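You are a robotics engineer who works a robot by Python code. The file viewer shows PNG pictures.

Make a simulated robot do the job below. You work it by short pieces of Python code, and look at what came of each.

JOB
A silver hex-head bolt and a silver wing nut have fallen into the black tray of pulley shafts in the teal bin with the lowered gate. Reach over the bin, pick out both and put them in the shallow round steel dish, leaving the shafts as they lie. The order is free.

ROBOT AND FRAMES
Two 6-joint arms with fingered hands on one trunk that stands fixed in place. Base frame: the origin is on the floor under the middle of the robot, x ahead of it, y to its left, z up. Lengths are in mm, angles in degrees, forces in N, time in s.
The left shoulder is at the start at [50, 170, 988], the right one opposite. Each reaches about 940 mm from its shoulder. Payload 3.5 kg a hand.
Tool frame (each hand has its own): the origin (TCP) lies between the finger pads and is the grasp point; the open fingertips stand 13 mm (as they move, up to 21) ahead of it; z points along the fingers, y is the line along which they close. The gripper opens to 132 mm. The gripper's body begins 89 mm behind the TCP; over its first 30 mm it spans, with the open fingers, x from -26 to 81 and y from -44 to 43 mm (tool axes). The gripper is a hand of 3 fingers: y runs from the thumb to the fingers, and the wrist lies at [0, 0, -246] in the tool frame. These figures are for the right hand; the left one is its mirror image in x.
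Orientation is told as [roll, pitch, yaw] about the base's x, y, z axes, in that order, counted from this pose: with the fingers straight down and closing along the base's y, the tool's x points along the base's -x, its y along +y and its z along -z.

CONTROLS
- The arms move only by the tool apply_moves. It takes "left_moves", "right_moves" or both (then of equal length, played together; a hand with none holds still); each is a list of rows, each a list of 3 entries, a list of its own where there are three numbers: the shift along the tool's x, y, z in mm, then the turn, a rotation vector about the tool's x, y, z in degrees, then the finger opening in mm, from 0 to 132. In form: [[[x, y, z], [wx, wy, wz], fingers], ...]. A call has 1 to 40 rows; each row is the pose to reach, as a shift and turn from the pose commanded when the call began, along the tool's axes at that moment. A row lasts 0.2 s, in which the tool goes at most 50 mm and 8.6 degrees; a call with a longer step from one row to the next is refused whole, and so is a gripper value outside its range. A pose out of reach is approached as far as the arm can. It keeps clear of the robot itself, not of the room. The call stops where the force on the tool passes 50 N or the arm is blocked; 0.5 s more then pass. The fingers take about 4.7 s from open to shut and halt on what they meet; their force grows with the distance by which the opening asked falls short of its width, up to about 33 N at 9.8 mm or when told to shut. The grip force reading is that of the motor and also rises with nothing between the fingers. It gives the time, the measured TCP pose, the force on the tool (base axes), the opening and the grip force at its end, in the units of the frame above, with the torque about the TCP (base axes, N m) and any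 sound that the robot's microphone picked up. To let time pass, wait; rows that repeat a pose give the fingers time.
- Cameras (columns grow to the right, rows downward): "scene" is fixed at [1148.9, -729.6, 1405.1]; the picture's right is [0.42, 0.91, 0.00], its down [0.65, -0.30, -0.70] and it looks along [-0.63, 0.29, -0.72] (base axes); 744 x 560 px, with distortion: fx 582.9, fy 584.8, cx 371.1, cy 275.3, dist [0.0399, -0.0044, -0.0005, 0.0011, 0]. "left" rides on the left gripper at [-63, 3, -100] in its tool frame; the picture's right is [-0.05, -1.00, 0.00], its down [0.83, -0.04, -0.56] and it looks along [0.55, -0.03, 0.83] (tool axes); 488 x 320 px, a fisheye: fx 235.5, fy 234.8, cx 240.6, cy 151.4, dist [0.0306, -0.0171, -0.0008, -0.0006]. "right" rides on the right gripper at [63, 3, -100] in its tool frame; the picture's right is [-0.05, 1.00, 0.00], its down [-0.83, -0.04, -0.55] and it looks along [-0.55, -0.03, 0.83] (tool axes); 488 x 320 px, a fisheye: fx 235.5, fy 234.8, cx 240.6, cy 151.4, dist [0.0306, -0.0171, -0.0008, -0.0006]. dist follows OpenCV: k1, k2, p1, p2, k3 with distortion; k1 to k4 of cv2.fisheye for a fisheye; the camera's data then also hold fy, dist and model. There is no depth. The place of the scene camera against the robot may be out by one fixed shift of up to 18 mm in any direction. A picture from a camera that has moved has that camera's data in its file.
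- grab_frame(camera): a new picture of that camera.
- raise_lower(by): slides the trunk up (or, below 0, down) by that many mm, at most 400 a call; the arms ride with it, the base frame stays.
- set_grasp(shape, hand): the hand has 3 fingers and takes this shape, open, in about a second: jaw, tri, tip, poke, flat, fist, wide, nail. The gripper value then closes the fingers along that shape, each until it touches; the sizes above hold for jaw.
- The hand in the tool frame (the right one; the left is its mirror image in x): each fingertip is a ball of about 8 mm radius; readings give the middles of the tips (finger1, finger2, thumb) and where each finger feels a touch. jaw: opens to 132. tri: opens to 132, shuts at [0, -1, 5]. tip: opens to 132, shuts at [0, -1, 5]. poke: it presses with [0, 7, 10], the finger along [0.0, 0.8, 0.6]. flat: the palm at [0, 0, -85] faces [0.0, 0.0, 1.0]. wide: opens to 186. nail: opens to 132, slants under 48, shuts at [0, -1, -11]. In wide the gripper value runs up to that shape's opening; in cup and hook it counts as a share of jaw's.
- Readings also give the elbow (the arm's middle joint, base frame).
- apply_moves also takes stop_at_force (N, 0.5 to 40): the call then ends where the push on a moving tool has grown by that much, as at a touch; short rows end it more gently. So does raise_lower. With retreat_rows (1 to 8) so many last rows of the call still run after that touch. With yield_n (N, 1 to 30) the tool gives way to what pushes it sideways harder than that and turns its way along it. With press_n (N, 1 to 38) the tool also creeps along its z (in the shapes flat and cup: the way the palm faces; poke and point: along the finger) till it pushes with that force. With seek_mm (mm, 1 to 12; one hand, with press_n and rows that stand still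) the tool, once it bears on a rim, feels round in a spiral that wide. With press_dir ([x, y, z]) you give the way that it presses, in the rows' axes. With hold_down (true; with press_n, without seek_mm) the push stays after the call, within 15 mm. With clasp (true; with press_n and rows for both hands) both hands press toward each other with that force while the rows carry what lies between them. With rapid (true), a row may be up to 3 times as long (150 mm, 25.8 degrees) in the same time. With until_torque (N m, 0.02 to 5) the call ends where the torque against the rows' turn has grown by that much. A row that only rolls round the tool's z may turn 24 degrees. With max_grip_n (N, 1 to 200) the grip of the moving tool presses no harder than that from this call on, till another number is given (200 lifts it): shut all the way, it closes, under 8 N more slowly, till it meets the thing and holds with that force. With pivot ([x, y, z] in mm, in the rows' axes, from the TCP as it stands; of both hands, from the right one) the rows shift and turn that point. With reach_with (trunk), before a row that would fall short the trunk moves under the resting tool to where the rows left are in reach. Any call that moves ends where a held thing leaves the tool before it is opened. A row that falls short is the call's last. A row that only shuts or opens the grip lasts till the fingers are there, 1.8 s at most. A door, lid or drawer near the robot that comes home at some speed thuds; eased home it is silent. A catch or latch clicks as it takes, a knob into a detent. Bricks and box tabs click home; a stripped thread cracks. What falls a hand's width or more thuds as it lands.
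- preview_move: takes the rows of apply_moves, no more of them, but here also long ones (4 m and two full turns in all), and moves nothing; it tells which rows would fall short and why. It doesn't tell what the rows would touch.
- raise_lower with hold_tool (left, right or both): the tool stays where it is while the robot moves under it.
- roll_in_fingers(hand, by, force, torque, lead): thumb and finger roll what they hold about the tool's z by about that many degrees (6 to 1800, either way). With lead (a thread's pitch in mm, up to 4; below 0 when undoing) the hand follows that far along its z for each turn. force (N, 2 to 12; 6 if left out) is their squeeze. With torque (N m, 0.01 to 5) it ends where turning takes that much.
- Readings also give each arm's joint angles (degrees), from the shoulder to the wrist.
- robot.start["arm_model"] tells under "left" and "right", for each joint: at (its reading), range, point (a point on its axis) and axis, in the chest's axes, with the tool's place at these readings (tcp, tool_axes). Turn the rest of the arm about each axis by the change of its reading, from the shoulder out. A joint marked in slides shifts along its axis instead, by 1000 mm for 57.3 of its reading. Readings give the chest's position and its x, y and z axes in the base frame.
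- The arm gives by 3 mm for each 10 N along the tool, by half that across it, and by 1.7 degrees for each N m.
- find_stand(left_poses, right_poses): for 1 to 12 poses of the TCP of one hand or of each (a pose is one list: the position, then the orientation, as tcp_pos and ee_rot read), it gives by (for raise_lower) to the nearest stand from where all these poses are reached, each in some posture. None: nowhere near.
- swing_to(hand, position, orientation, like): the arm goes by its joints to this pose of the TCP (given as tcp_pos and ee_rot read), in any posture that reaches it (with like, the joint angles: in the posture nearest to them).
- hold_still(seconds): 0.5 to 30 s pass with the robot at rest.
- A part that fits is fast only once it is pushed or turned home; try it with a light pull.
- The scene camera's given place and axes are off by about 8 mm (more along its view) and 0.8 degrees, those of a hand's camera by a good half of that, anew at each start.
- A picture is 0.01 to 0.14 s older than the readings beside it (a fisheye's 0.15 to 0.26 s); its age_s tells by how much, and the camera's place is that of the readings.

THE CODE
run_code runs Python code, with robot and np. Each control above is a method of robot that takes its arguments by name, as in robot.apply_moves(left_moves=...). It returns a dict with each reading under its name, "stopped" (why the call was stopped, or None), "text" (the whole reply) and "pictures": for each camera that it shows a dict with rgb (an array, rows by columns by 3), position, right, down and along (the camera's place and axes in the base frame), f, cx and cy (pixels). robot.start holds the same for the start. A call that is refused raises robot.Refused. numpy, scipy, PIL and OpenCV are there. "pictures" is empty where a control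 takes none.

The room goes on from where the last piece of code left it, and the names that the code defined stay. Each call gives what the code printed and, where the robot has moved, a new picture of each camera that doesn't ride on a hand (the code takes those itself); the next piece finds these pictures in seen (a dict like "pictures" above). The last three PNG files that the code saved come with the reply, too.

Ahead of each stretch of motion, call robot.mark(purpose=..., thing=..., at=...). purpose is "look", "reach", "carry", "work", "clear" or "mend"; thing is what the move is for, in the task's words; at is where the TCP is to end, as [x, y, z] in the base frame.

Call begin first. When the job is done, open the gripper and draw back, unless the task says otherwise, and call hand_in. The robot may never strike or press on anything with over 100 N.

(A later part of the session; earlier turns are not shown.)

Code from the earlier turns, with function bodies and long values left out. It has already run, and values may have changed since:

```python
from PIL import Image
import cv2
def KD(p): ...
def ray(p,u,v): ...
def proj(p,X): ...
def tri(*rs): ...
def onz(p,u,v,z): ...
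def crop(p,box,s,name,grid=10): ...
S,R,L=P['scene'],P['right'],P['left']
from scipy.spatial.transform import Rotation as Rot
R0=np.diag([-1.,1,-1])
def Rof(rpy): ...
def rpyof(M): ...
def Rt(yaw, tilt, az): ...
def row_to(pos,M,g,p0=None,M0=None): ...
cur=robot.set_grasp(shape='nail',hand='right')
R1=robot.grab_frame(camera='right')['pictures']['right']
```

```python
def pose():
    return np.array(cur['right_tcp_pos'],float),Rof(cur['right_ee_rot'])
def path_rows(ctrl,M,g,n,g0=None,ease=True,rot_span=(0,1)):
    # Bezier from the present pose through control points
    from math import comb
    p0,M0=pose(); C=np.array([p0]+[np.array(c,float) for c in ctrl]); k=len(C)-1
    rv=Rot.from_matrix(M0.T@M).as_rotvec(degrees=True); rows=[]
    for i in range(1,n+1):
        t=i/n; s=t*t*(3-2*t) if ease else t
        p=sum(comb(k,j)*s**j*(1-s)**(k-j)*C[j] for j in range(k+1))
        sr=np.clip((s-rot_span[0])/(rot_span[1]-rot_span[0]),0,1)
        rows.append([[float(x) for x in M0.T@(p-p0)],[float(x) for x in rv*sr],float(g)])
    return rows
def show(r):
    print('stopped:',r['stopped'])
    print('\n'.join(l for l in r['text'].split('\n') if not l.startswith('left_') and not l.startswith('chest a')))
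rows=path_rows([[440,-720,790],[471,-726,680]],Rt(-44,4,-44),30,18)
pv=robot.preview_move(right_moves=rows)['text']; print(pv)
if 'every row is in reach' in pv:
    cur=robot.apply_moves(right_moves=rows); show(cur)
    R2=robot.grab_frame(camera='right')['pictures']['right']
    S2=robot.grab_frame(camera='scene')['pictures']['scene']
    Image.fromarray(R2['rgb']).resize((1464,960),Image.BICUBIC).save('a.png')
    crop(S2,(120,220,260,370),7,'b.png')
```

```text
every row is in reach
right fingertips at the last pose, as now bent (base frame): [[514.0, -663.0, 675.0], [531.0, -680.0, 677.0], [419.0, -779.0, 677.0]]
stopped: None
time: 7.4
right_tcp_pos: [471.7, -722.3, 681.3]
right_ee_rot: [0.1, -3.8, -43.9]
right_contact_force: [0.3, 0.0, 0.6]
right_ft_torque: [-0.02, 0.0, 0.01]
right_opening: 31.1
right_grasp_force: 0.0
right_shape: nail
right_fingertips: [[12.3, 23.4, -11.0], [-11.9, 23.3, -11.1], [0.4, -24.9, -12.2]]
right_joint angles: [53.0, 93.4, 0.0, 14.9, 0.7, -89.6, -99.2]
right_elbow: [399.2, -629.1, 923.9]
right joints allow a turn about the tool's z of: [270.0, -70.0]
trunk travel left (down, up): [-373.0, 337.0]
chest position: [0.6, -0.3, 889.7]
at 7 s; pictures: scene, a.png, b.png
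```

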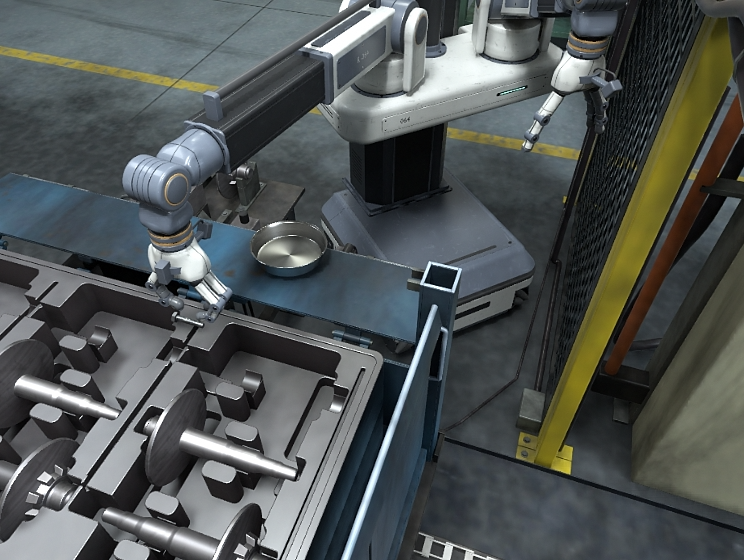

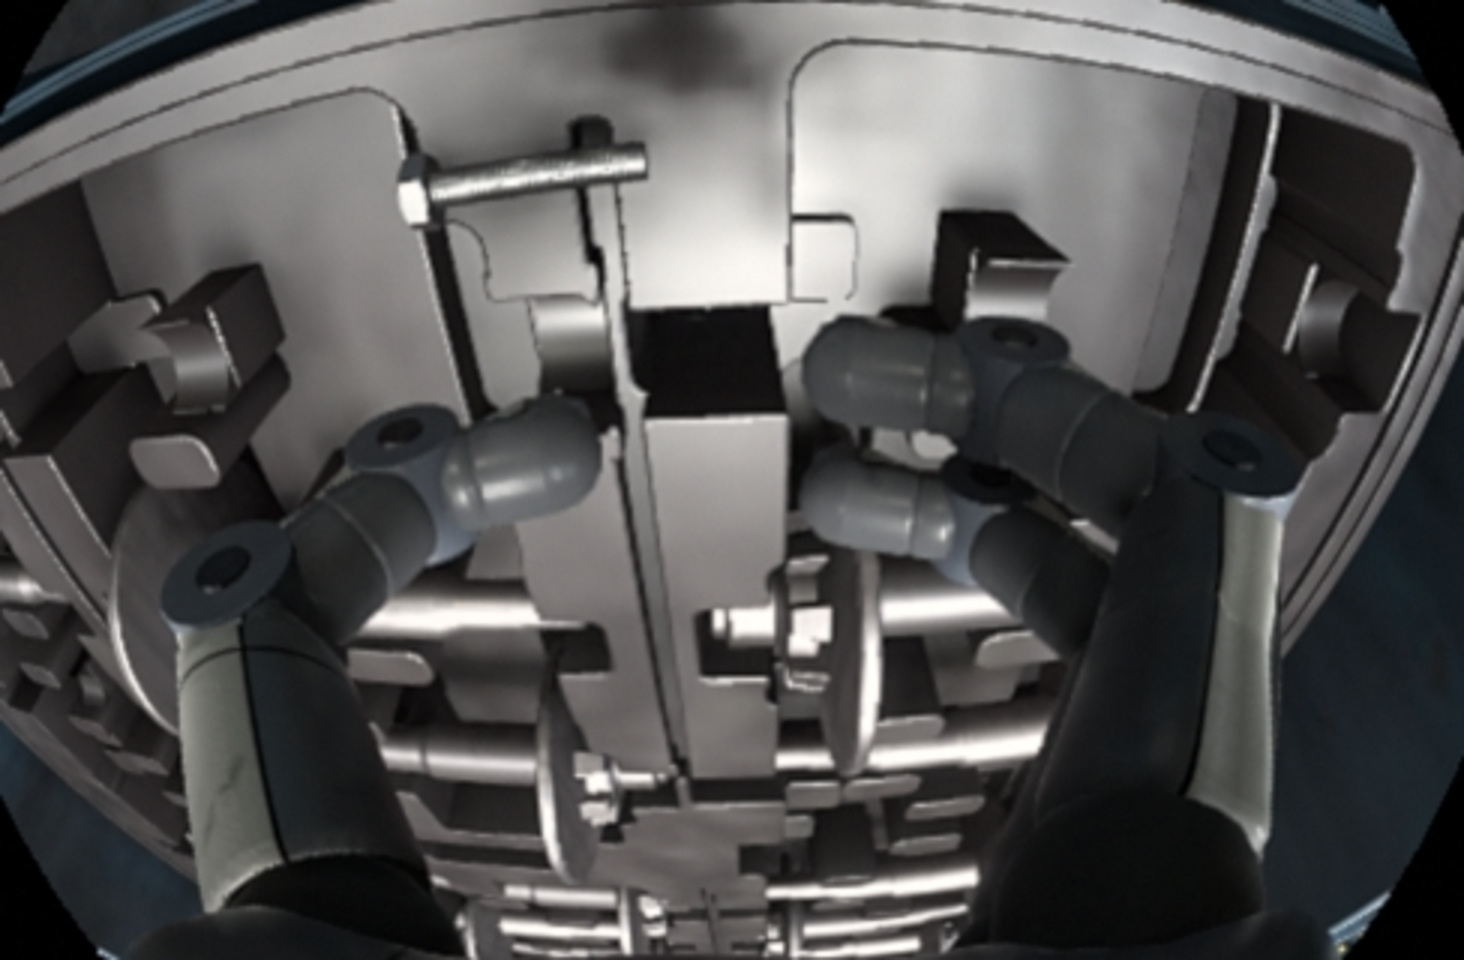

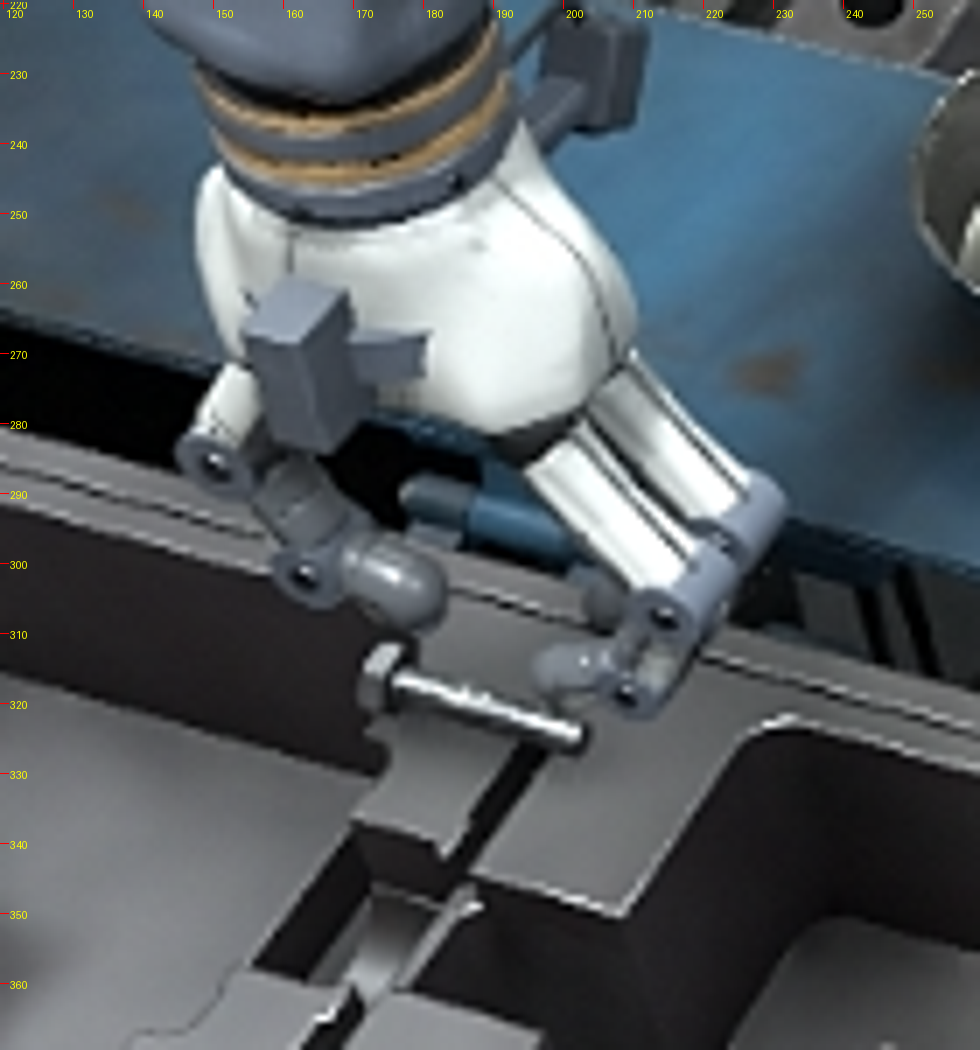

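```python
print(cur['text'])
S3=robot.grab_frame(camera='scene')['pictures']['scene']
d=np.abs(cv2.GaussianBlur(S3['rgb'].astype(np.float32),(3,3),0)-cv2.GaussianBlur(S['rgb'].astype(np.float32),(3,3),0)).mean(2)
Image.fromarray(np.clip(d*4,0,255).astype(np.uint8)).resize((1488,1120)).save('a.png')
Image.fromarray(S3['rgb']).resize((1488,1120),Image.BICUBIC).save('b.png')
L3=robot.grab_frame(camera='left')['pictures']['left']
Image.fromarray(L3['rgb']).resize((1464,960),Image.BICUBIC).save('c.png')
```

```text
time: 7.4
left_tcp_pos: [483.1, -28.8, 824.1]
left_ee_rot: [0.1, 0.1, 0.0]
left_contact_force: [-0.6, 0.1, 0.1]
left_ft_torque: [-0.01, -0.03, 0.0]
left_opening: 131.7
left_grasp_force: 0.2
left_shape: jaw
left_fingertips: [[-11.8, 74.5, 4.9], [11.7, 73.7, 5.1], [0.3, -75.4, 4.2]]
left_joint angles: [-24.7, 111.0, 0.0, 5.1, 0.0, -111.0, 114.7]
left_elbow: [397.2, 10.3, 1037.6]
right_tcp_pos: [471.7, -722.3, 681.3]
right_ee_rot: [0.1, -3.8, -43.9]
right_contact_force: [0.3, 0.0, 0.6]
right_ft_torque: [-0.02, 0.0, 0.01]
right_opening: 31.1
right_grasp_force: 0.0
right_shape: nail
right_fingertips: [[12.3, 23.4, -11.0], [-11.9, 23.3, -11.1], [0.4, -24.9, -12.2]]
right_joint angles: [53.0, 93.4, 0.0, 14.9, 0.7, -89.6, -99.2]
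right_elbow: [399.2, -629.1, 923.9]
right joints allow a turn about the tool's z of: [270.0, -70.0]
trunk travel left (down, up): [-373.0, 337.0]
chest position: [0.6, -0.3, 889.7]
chest axes: [[1.0, 0.0, -0.0007], [0.0, 1.0, 0.0009], [0.0007, -0.0009, 1.0]]
at 7 s; pictures: a.png, b.png, c.png
```

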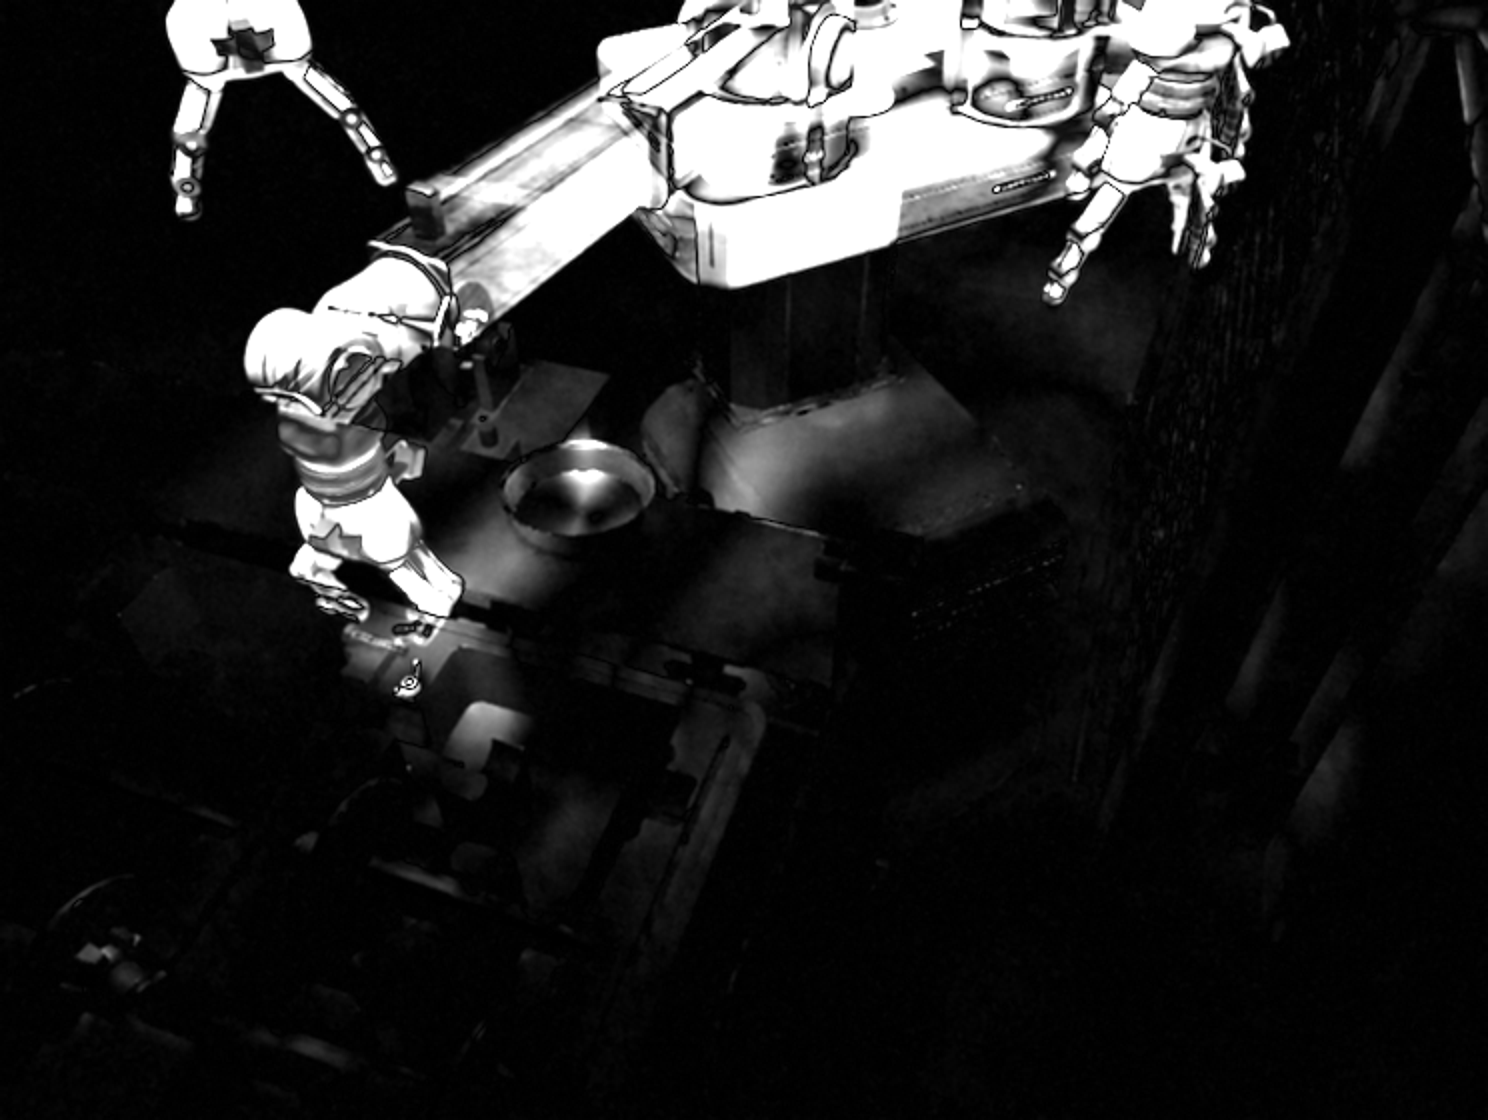

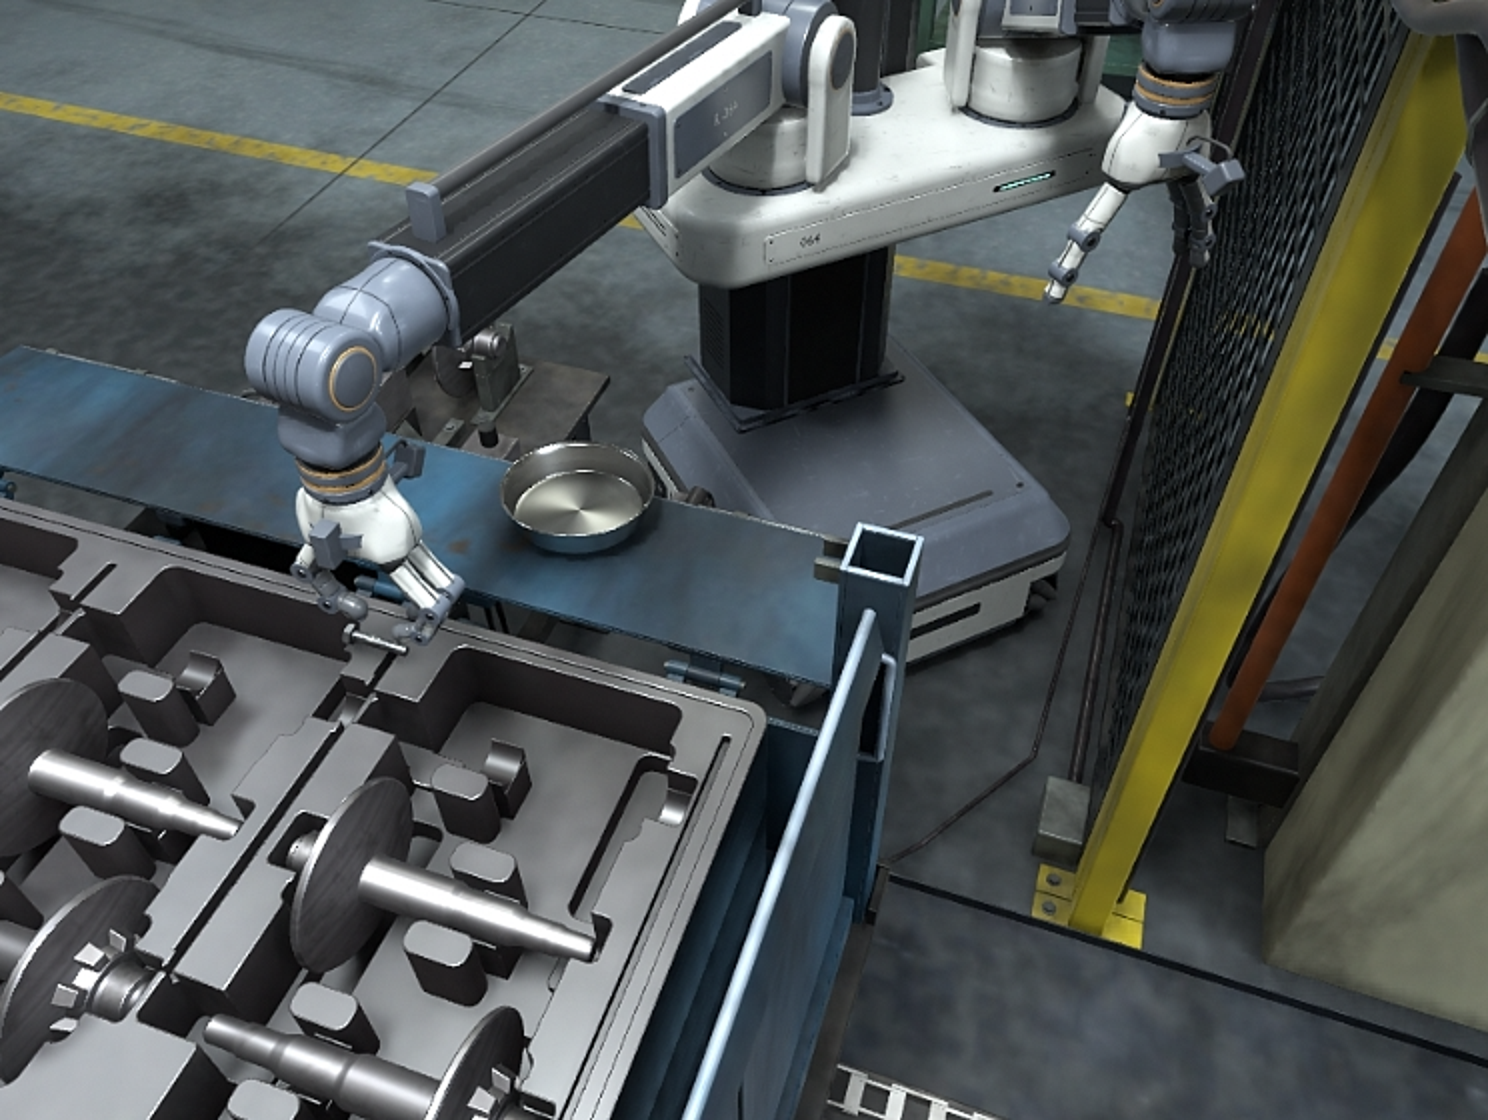

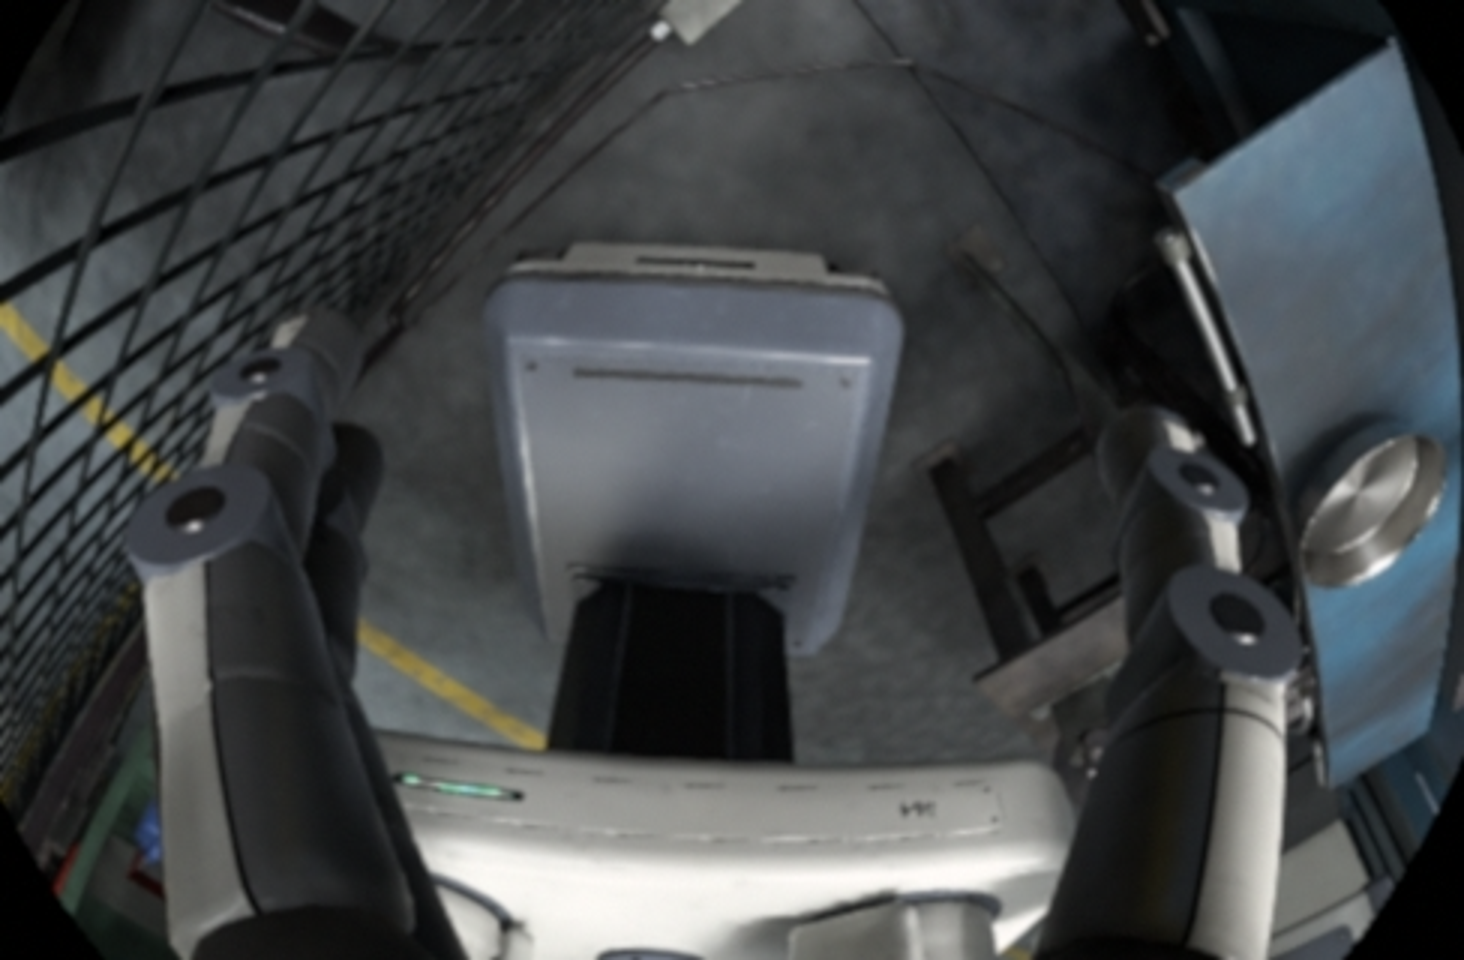

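```python
def avg(cam,n=4):
    ps=[robot.grab_frame(camera=cam)['pictures'][cam] for _ in range(n)]
    p=dict(ps[-1]); p['f32']=np.mean([q['rgb'].astype(np.float32) for q in ps],0); p['rgb']=p['f32'].round().astype(np.uint8); return p
def gam(p,g=0.5):
    q=dict(p); q['rgb']=(255*(p.get('f32',p['rgb'])/255.)**g).astype(np.uint8); return q
R2=avg('right'); S3=avg('scene')
crop(gam(R2),(170,55,350,205),7,'a.png')
a=crop(gam(S3),(160,315,270,425),7,'b.png'); b=crop(gam(S),(160,315,270,425),7,'b.png')
w=Image.new('RGB',(1540,770)); w.paste(b,(0,0)); w.paste(a,(770,0)); w.save('b.png')
print(R2['position'])
```

```text
[ 423.1 -673.8  778.3]
at 7 s; pictures: a.png, b.png
```

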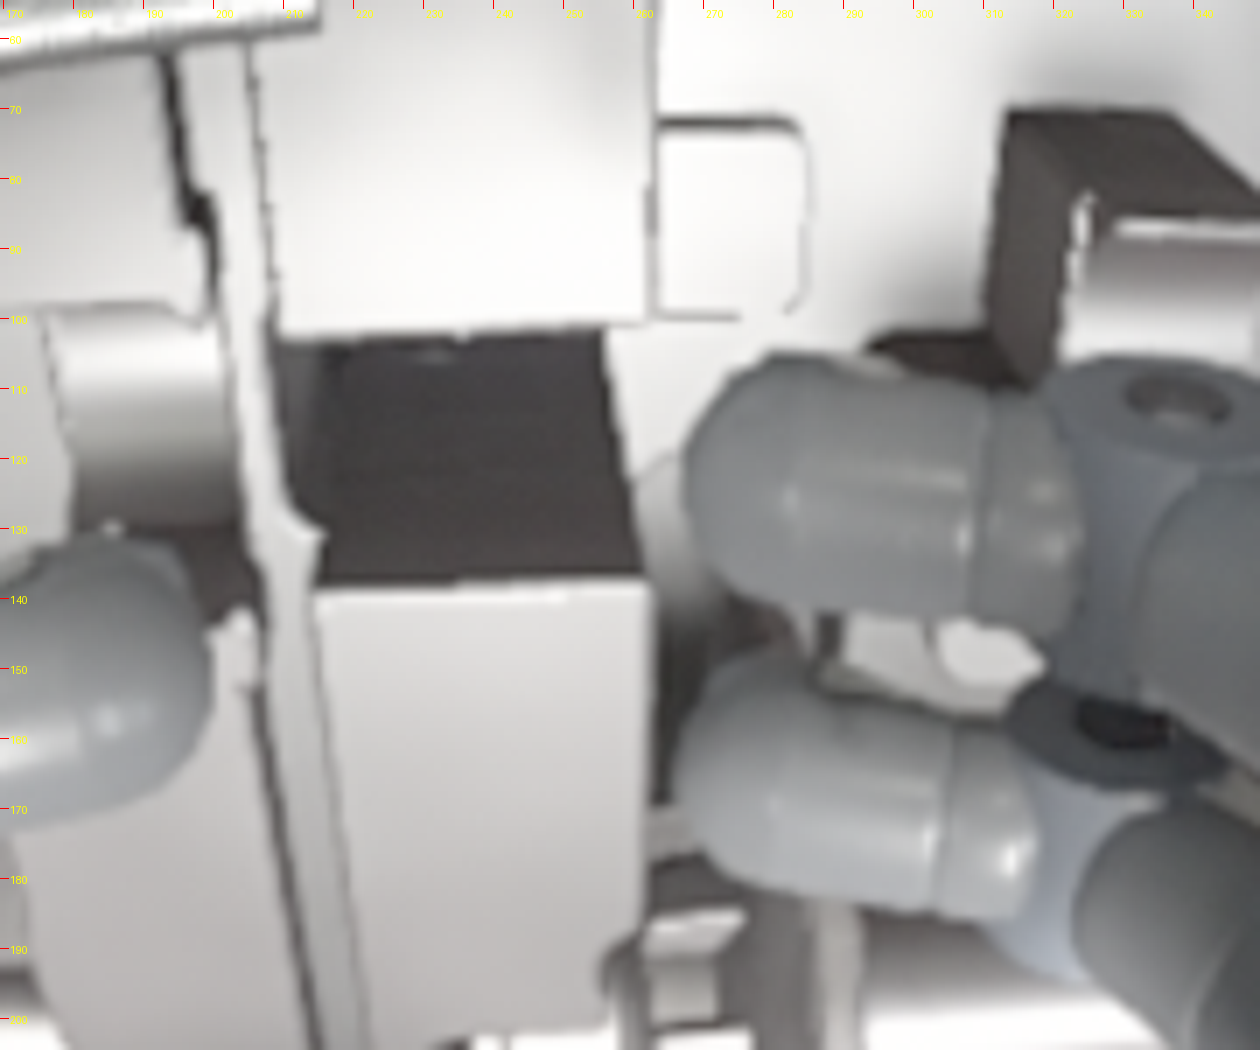

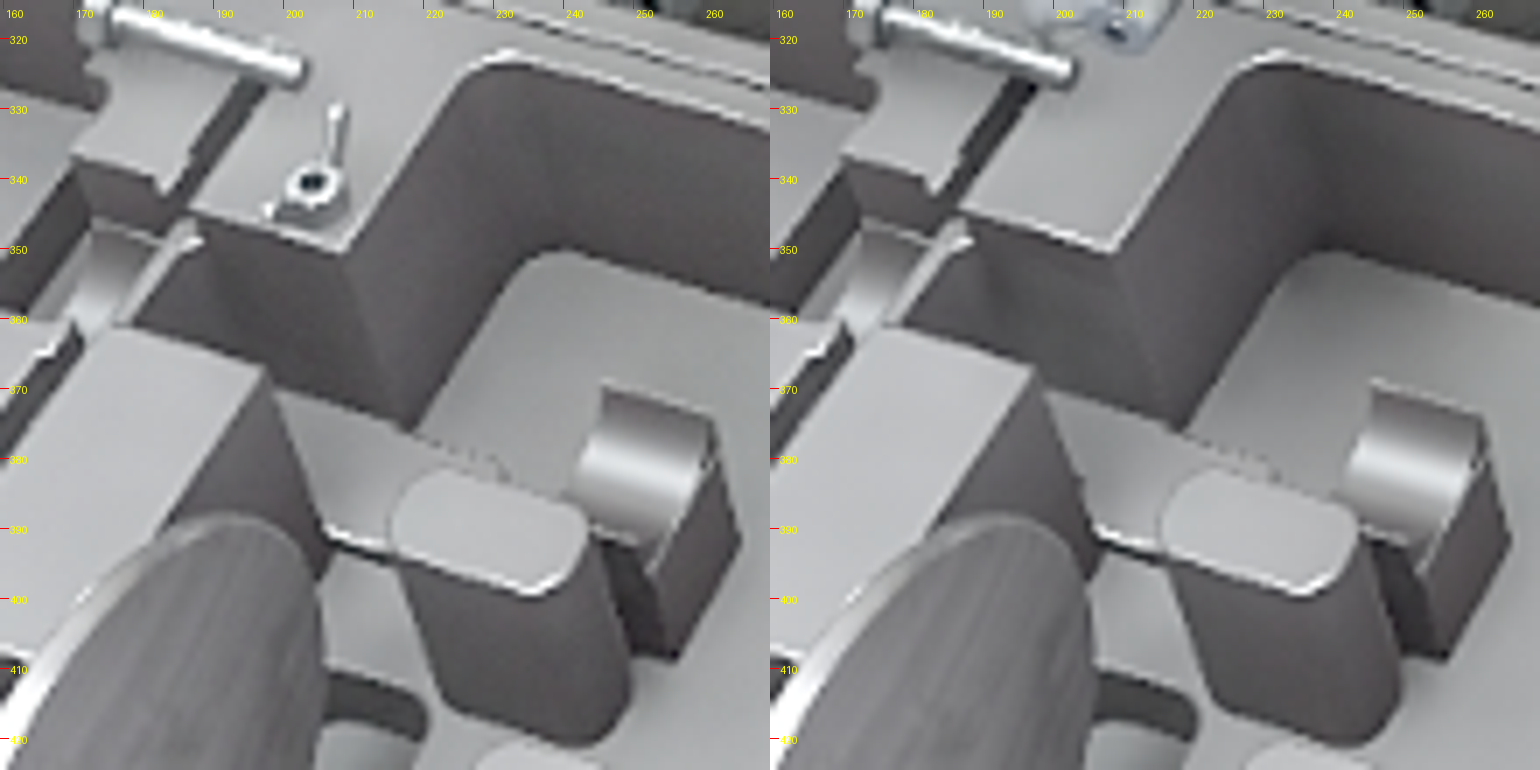

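```python
crop(gam(R2,.7),(110,0,370,200),5,'a.png')
crop(gam(R1,.7),(170,135,290,250),9,'b.png')
crop(gam(R,.7),(165,110,285,225),9,'c.png')
p0,M0=pose()
for t in cur['right_fingertips']:
    X=p0+M0@np.array(t); print(X,proj(R2,X),proj(S3,X))
print(tri(ray(S,208.3,350.3),ray(R2,262,100.8)))
print(tri(ray(S,186.5,344),ray(R2,209,103)))
print(tri(ray(S,197,367.3),ray(R2,261.7,137.5)))
print(tri(ray(S,176,360.5),ray(R2,214.5,139)))
```

```text
[ 478.54 -696.44  691.5 ] [[296.   129.27]] [[217.69 305.77]]
[ 495.87 -713.25  693.2 ] [[292.   172.07]] [[209.75 315.89]]
[ 453.55 -739.42  693.4 ] [[191.33 157.29]] [[187.36 302.75]]
(array([ 491.29, -726.32,  605.23]), [5.5, 5.5])
(array([ 461.28, -757.8 ,  602.48]), [5.0, 5.0])
(array([ 517.6 , -751.82,  604.33]), [5.3, 5.3])
(array([ 488.18, -781.89,  602.51]), [4.1, 4.1])
at 7 s; pictures: a.png, b.png, c.png
```

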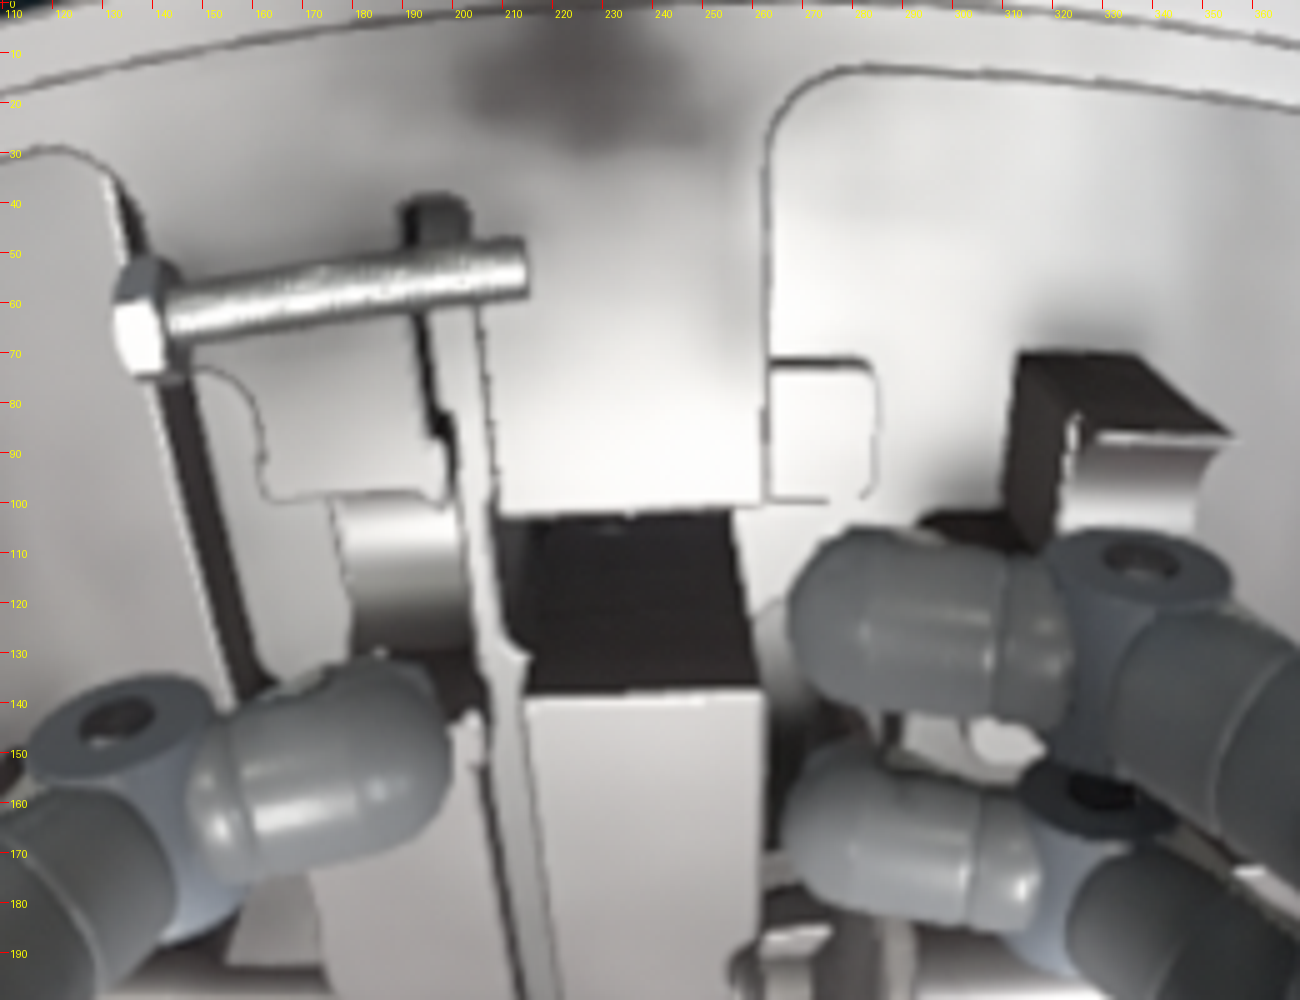

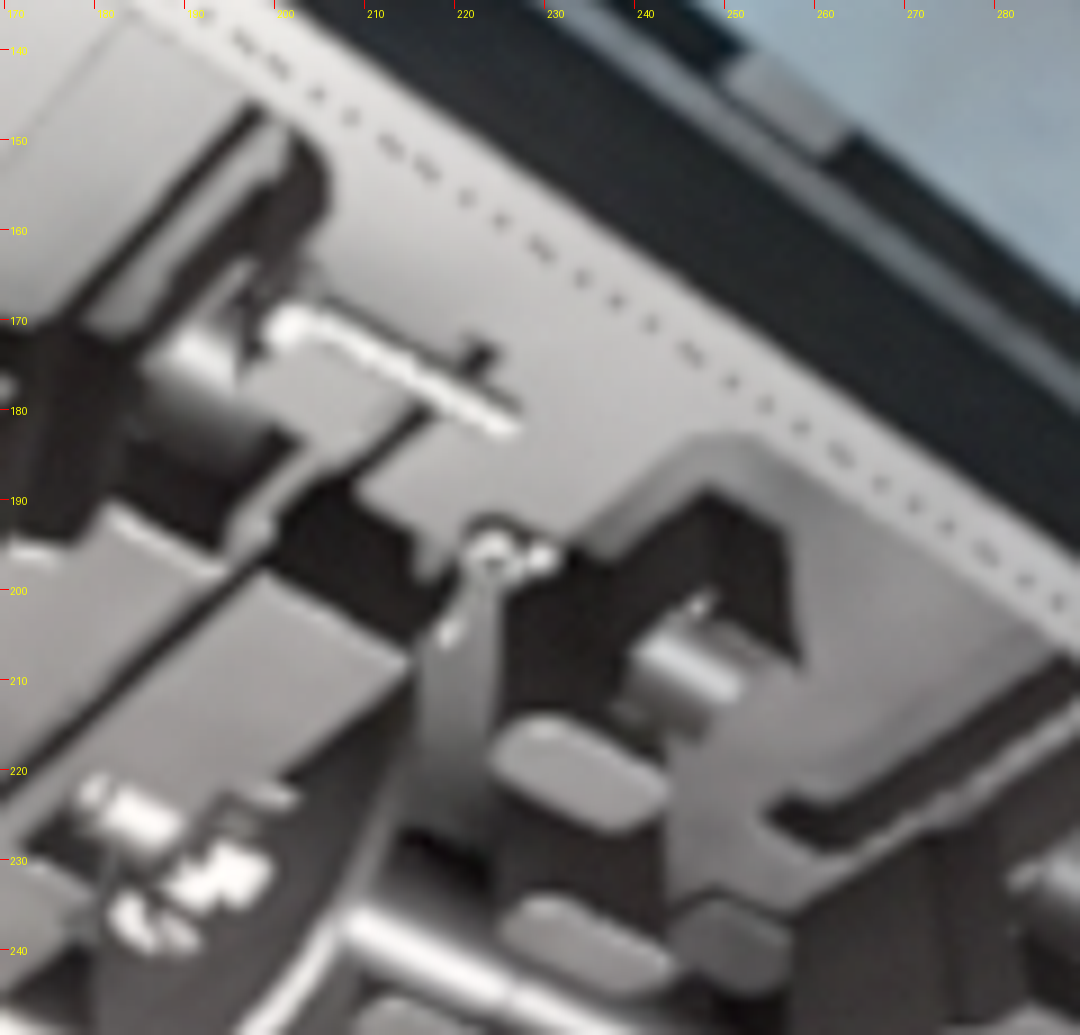

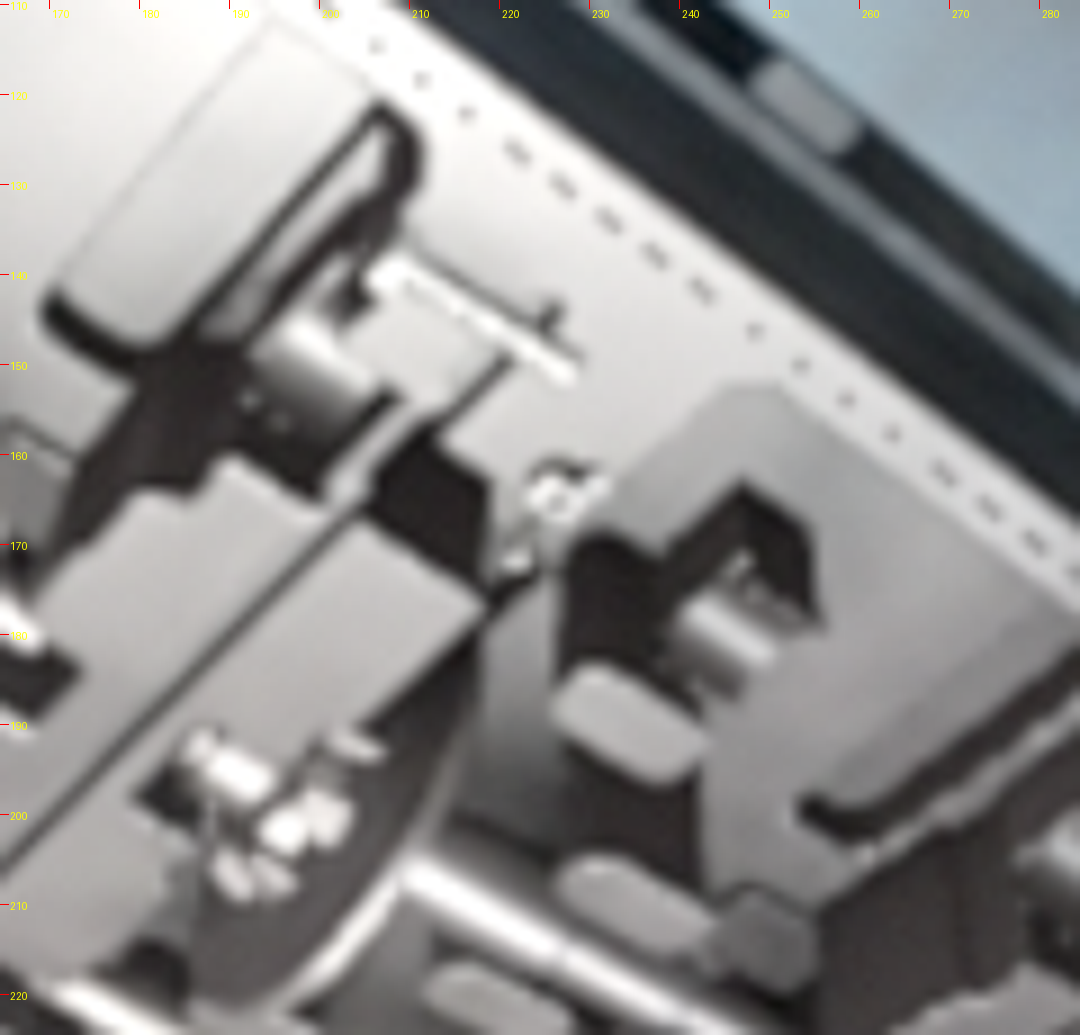

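```python
cur2=dict(cur)
def mont(ims,name):
    W=sum(i.width for i in ims);H=max(i.height for i in ims)
    w=Image.new('RGB',(W,H));x=0
    for i in ims: w.paste(i,(x,0));x+=i.width
    w.save(name)
T='/tmp/t.png'
mont([crop(gam(R,.6),(75,110,135,170),10,T),crop(gam(R1,.6),(335,80,405,170),10,T)],'a.png')
mont([crop(S,(75,80,115,120),10,T),crop(S,(170,60,210,100),10,T),crop(S,(520,70,560,110),10,T),crop(S3,(510,120,550,160),10,T)],'b.png')
crop(gam(S3,.8),(150,285,270,405),9,'c.png')
```

```text
at 7 s; pictures: t.png, b.png, c.png
```

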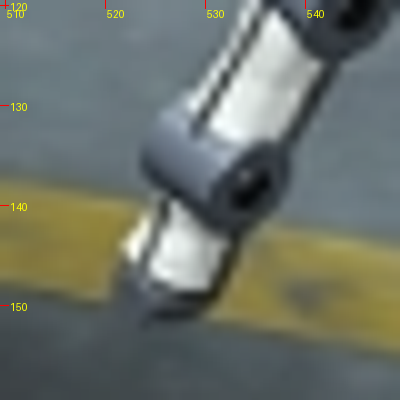

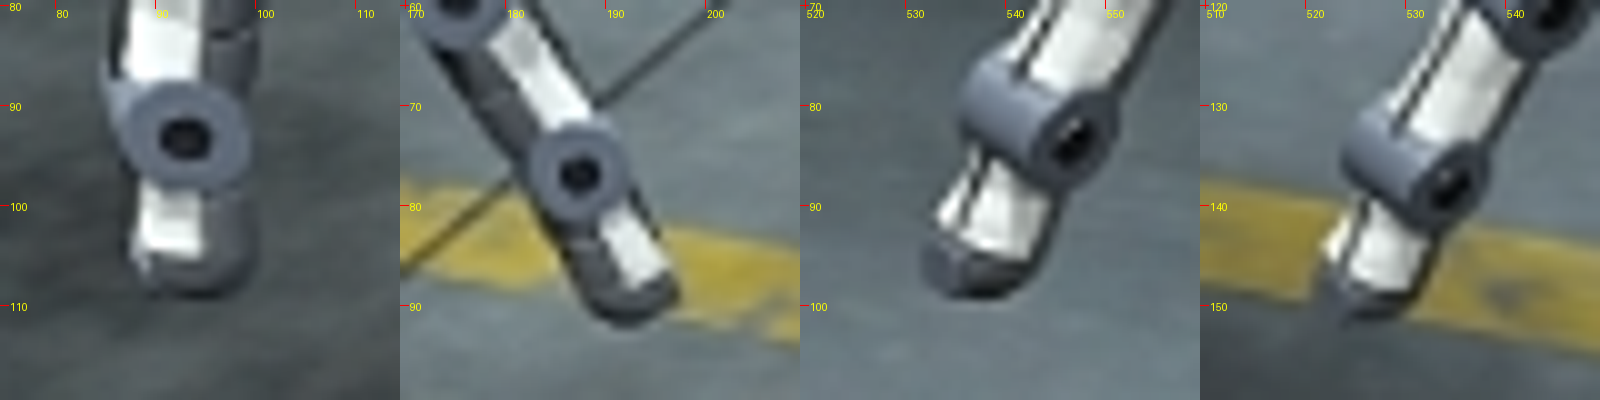

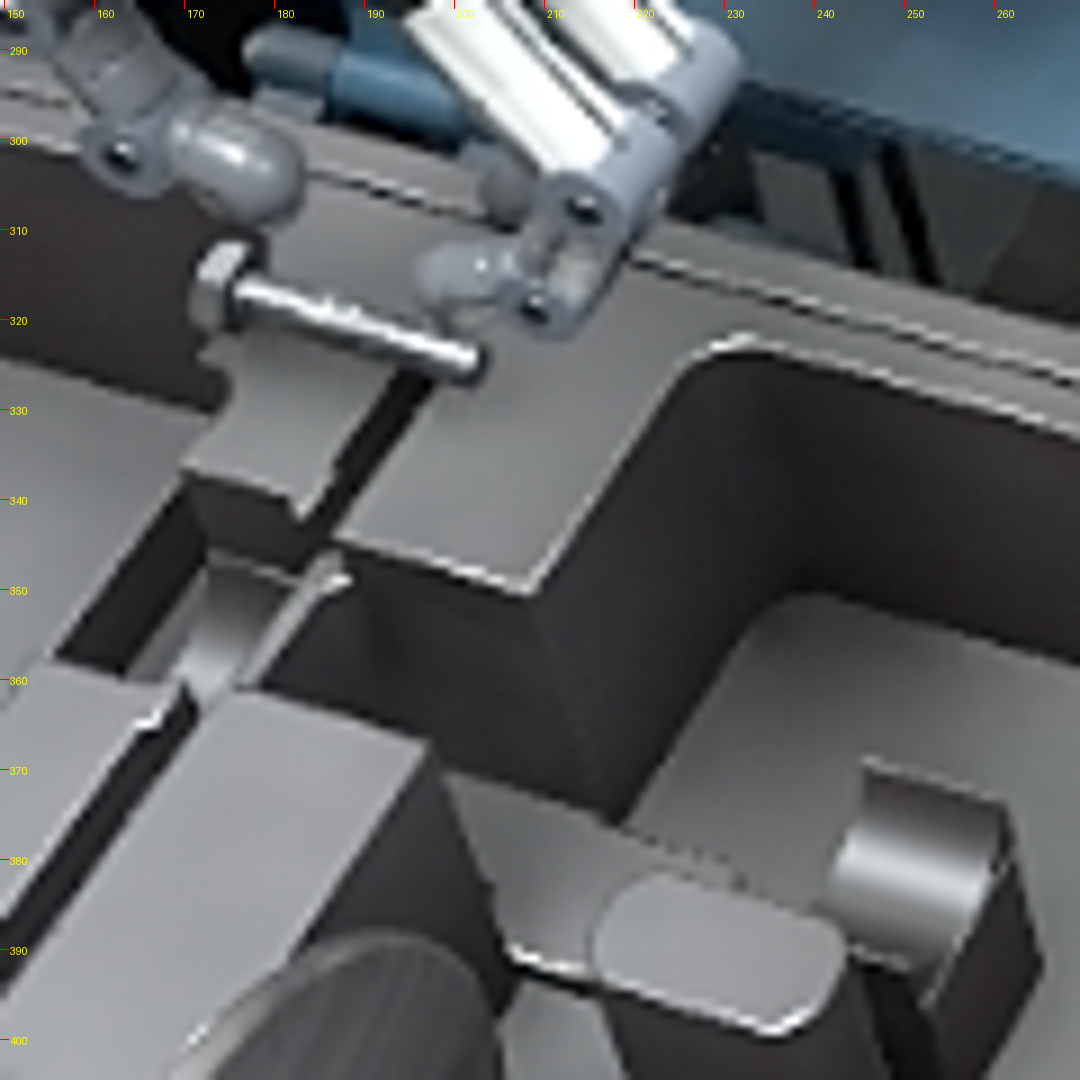

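View /workdir/runs/start0/a.png

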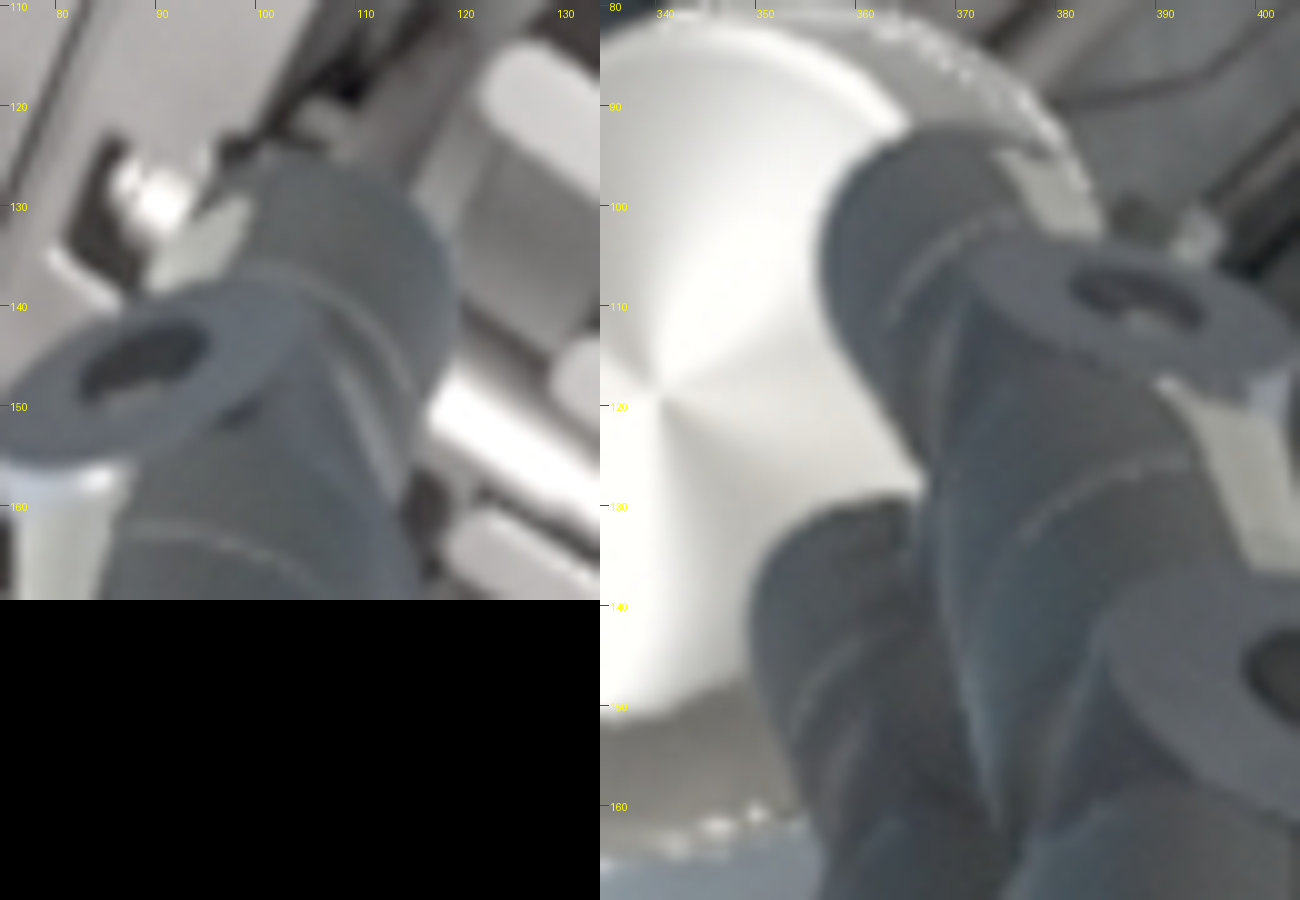

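```python
from scipy.optimize import least_squares
def corr(p,x):
    q={k:v for k,v in p.items()}; C=np.stack([p['right'],p['down'],p['along']],1)
    U,_,Vt=np.linalg.svd(C); C=U@Vt
    q['position']=p['position']+C@x[:3]; C2=C@Rot.from_rotvec(np.radians(x[3:6])).as_matrix()
    q['right'],q['down'],q['along']=C2.T; return q
def tipsW(r,h='right'):
    p=np.array(r[h+'_tcp_pos']);M=Rof(r[h+'_ee_rot']); return [p+M@np.array(t) for t in r[h+'_fingertips']]
V={'S':S,'R':R,'R1':R1,'R2':R2}
t0=tipsW(robot.start); t2=tipsW(cur2)
known=[('R',t0[0],(369.7,106)),('R',t0[1],(362,142)),('R',t0[2],(105.5,138.8)),
('R2',t2[0],(285.3,122.6)),('R2',t2[1],(282.6,165.2)),('R2',t2[2],(180.8,151.5)),
('S',t0[2],(94,103.5)),('S',t0[1],(192.3,87)),('S',tipsW(robot.start,'left')[2],(537.5,93.7)),('S',tipsW(cur2,'left')[2],(526.3,146)),
('S',t2[2],(177.8,304.2)),('S',t2[1],(200.3,315.2)),('S',t2[0],(207,304.5))]
obs={'A':{'S':(208.3,350.5),'R2':(262,100.8)},
'B':{'S':(186.3,344.2),'R2':(209,103),'R1':(208.7,189),'R':(213.2,158)},
'C':{'S':(197,367),'R2':(261.7,137.3),'R1':(215.3,208),'R':(218.5,177)},
'D':{'S':(175.5,360.5),'R2':(214.3,139),'R1':(198.5,197.7),'R':(204.2,167.3)},
'tip':{'S':(202,324.9),'R2':(214.8,53),'R1':(226.8,181.3),'R':(228.2,150.6)},
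'head':{'S':(173.7,316.3),'R2':(139.5,63)},
'dish':{'S':(289.5,254.6),'R':(322.2,96.5),'R1':(340.3,119)},
'cr':{'S':(245.3,369),'R2':(324.5,82.5)},
'crR':{'S':(260.8,373.8),'R2':(356,86)},
'post':{'S':(229.2,390.6),'R1':(234,220.3),'R':(234.3,190)},
}
names=list(obs)
def solve():
    global xs,xr,PT,names
    names=list(obs)
    X0=np.concatenate([np.zeros(12)]+[tri(*[ray(V[v],*uv) for v,uv in obs[n].items()])[0] for n in names])
    def res(x):
        W={k:corr(p,x[:6] if k=='S' else x[6:12]) for k,p in V.items()}
        r=[x[:3]/12,x[3:6]/.8,x[6:9]/4,x[9:12]/.45]
        for v,X,uv in known: r.append((proj(W[v],X)[0]-uv)/.7)
        for i,n in enumerate(names):
            for v,uv in obs[n].items(): r.append((proj(W[v],x[12+3*i:15+3*i])[0]-uv)/.5)
        return np.concatenate(r)
    s=least_squares(res,X0,loss='soft_l1'); xs,xr=s.x[:6],s.x[6:12]
    PT={n:s.x[12+3*i:15+3*i] for i,n in enumerate(names)}
    print(xs,xr); print(np.round(s.fun,1))
    for n in names: print(n,PT[n])
solve()
```

```text
[15.89  4.53 -2.94 -0.05  0.02  0.94] [ 4.17  3.03  1.77 -0.32  0.27  0.02]
[ 1.3  0.4 -0.2 -0.1  0.   1.2  1.   0.8  0.4 -0.7  0.6  0.  -0.7  3.
 -4.   4.5 -7.7  0.9  1.6 -2.9  1.2 -0.2 -0.1 -2.7 -0.4 -0.6 -2.5  0.3
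 -0.2 -0.2  0.3  1.3  0.7 -2.3  0.5  0.1  2.3  0.8 -0.3  0.   0.1 -0.1
 -0.5 -0.1  0.1  0.1  0.7 -0.4 -0.1  0.2  0.1 -0.   0.1  0.   0.2  0.3
 -0.6 -0.4 -1.2  0.2 -0.1 -0.6  0.7  1.3 -0.2  0.2  1.6 -0.7  0.1  0.4
 -0.6 -0.2 -0.1 -0.7  0.9  0.3 -0.3  0.1 -0.3  0.2  0.4  0.3 -0.  -0.2
 -0.4  0.1  0.2 -0.1  1.  -0.3 -0.4  0.3 -0.7  0.2  0.6 -0.   0.4 -0. ]
A [ 498.31 -720.15  607.32]
B [ 468.5  -750.76  607.2 ]
C [ 523.78 -745.01  607.62]
D [ 494.34 -775.17  606.89]
tip [ 444.53 -714.54  614.03]
head [ 405.66 -755.49  615.64]
dish [ 331.79 -515.9   601.77]
cr [ 539.06 -673.04  576.45]
crR [ 562.47 -651.17  579.67]
post [ 581.76 -709.93  594.23]
at 7 s; pictures: none, as the robot has not moved
```

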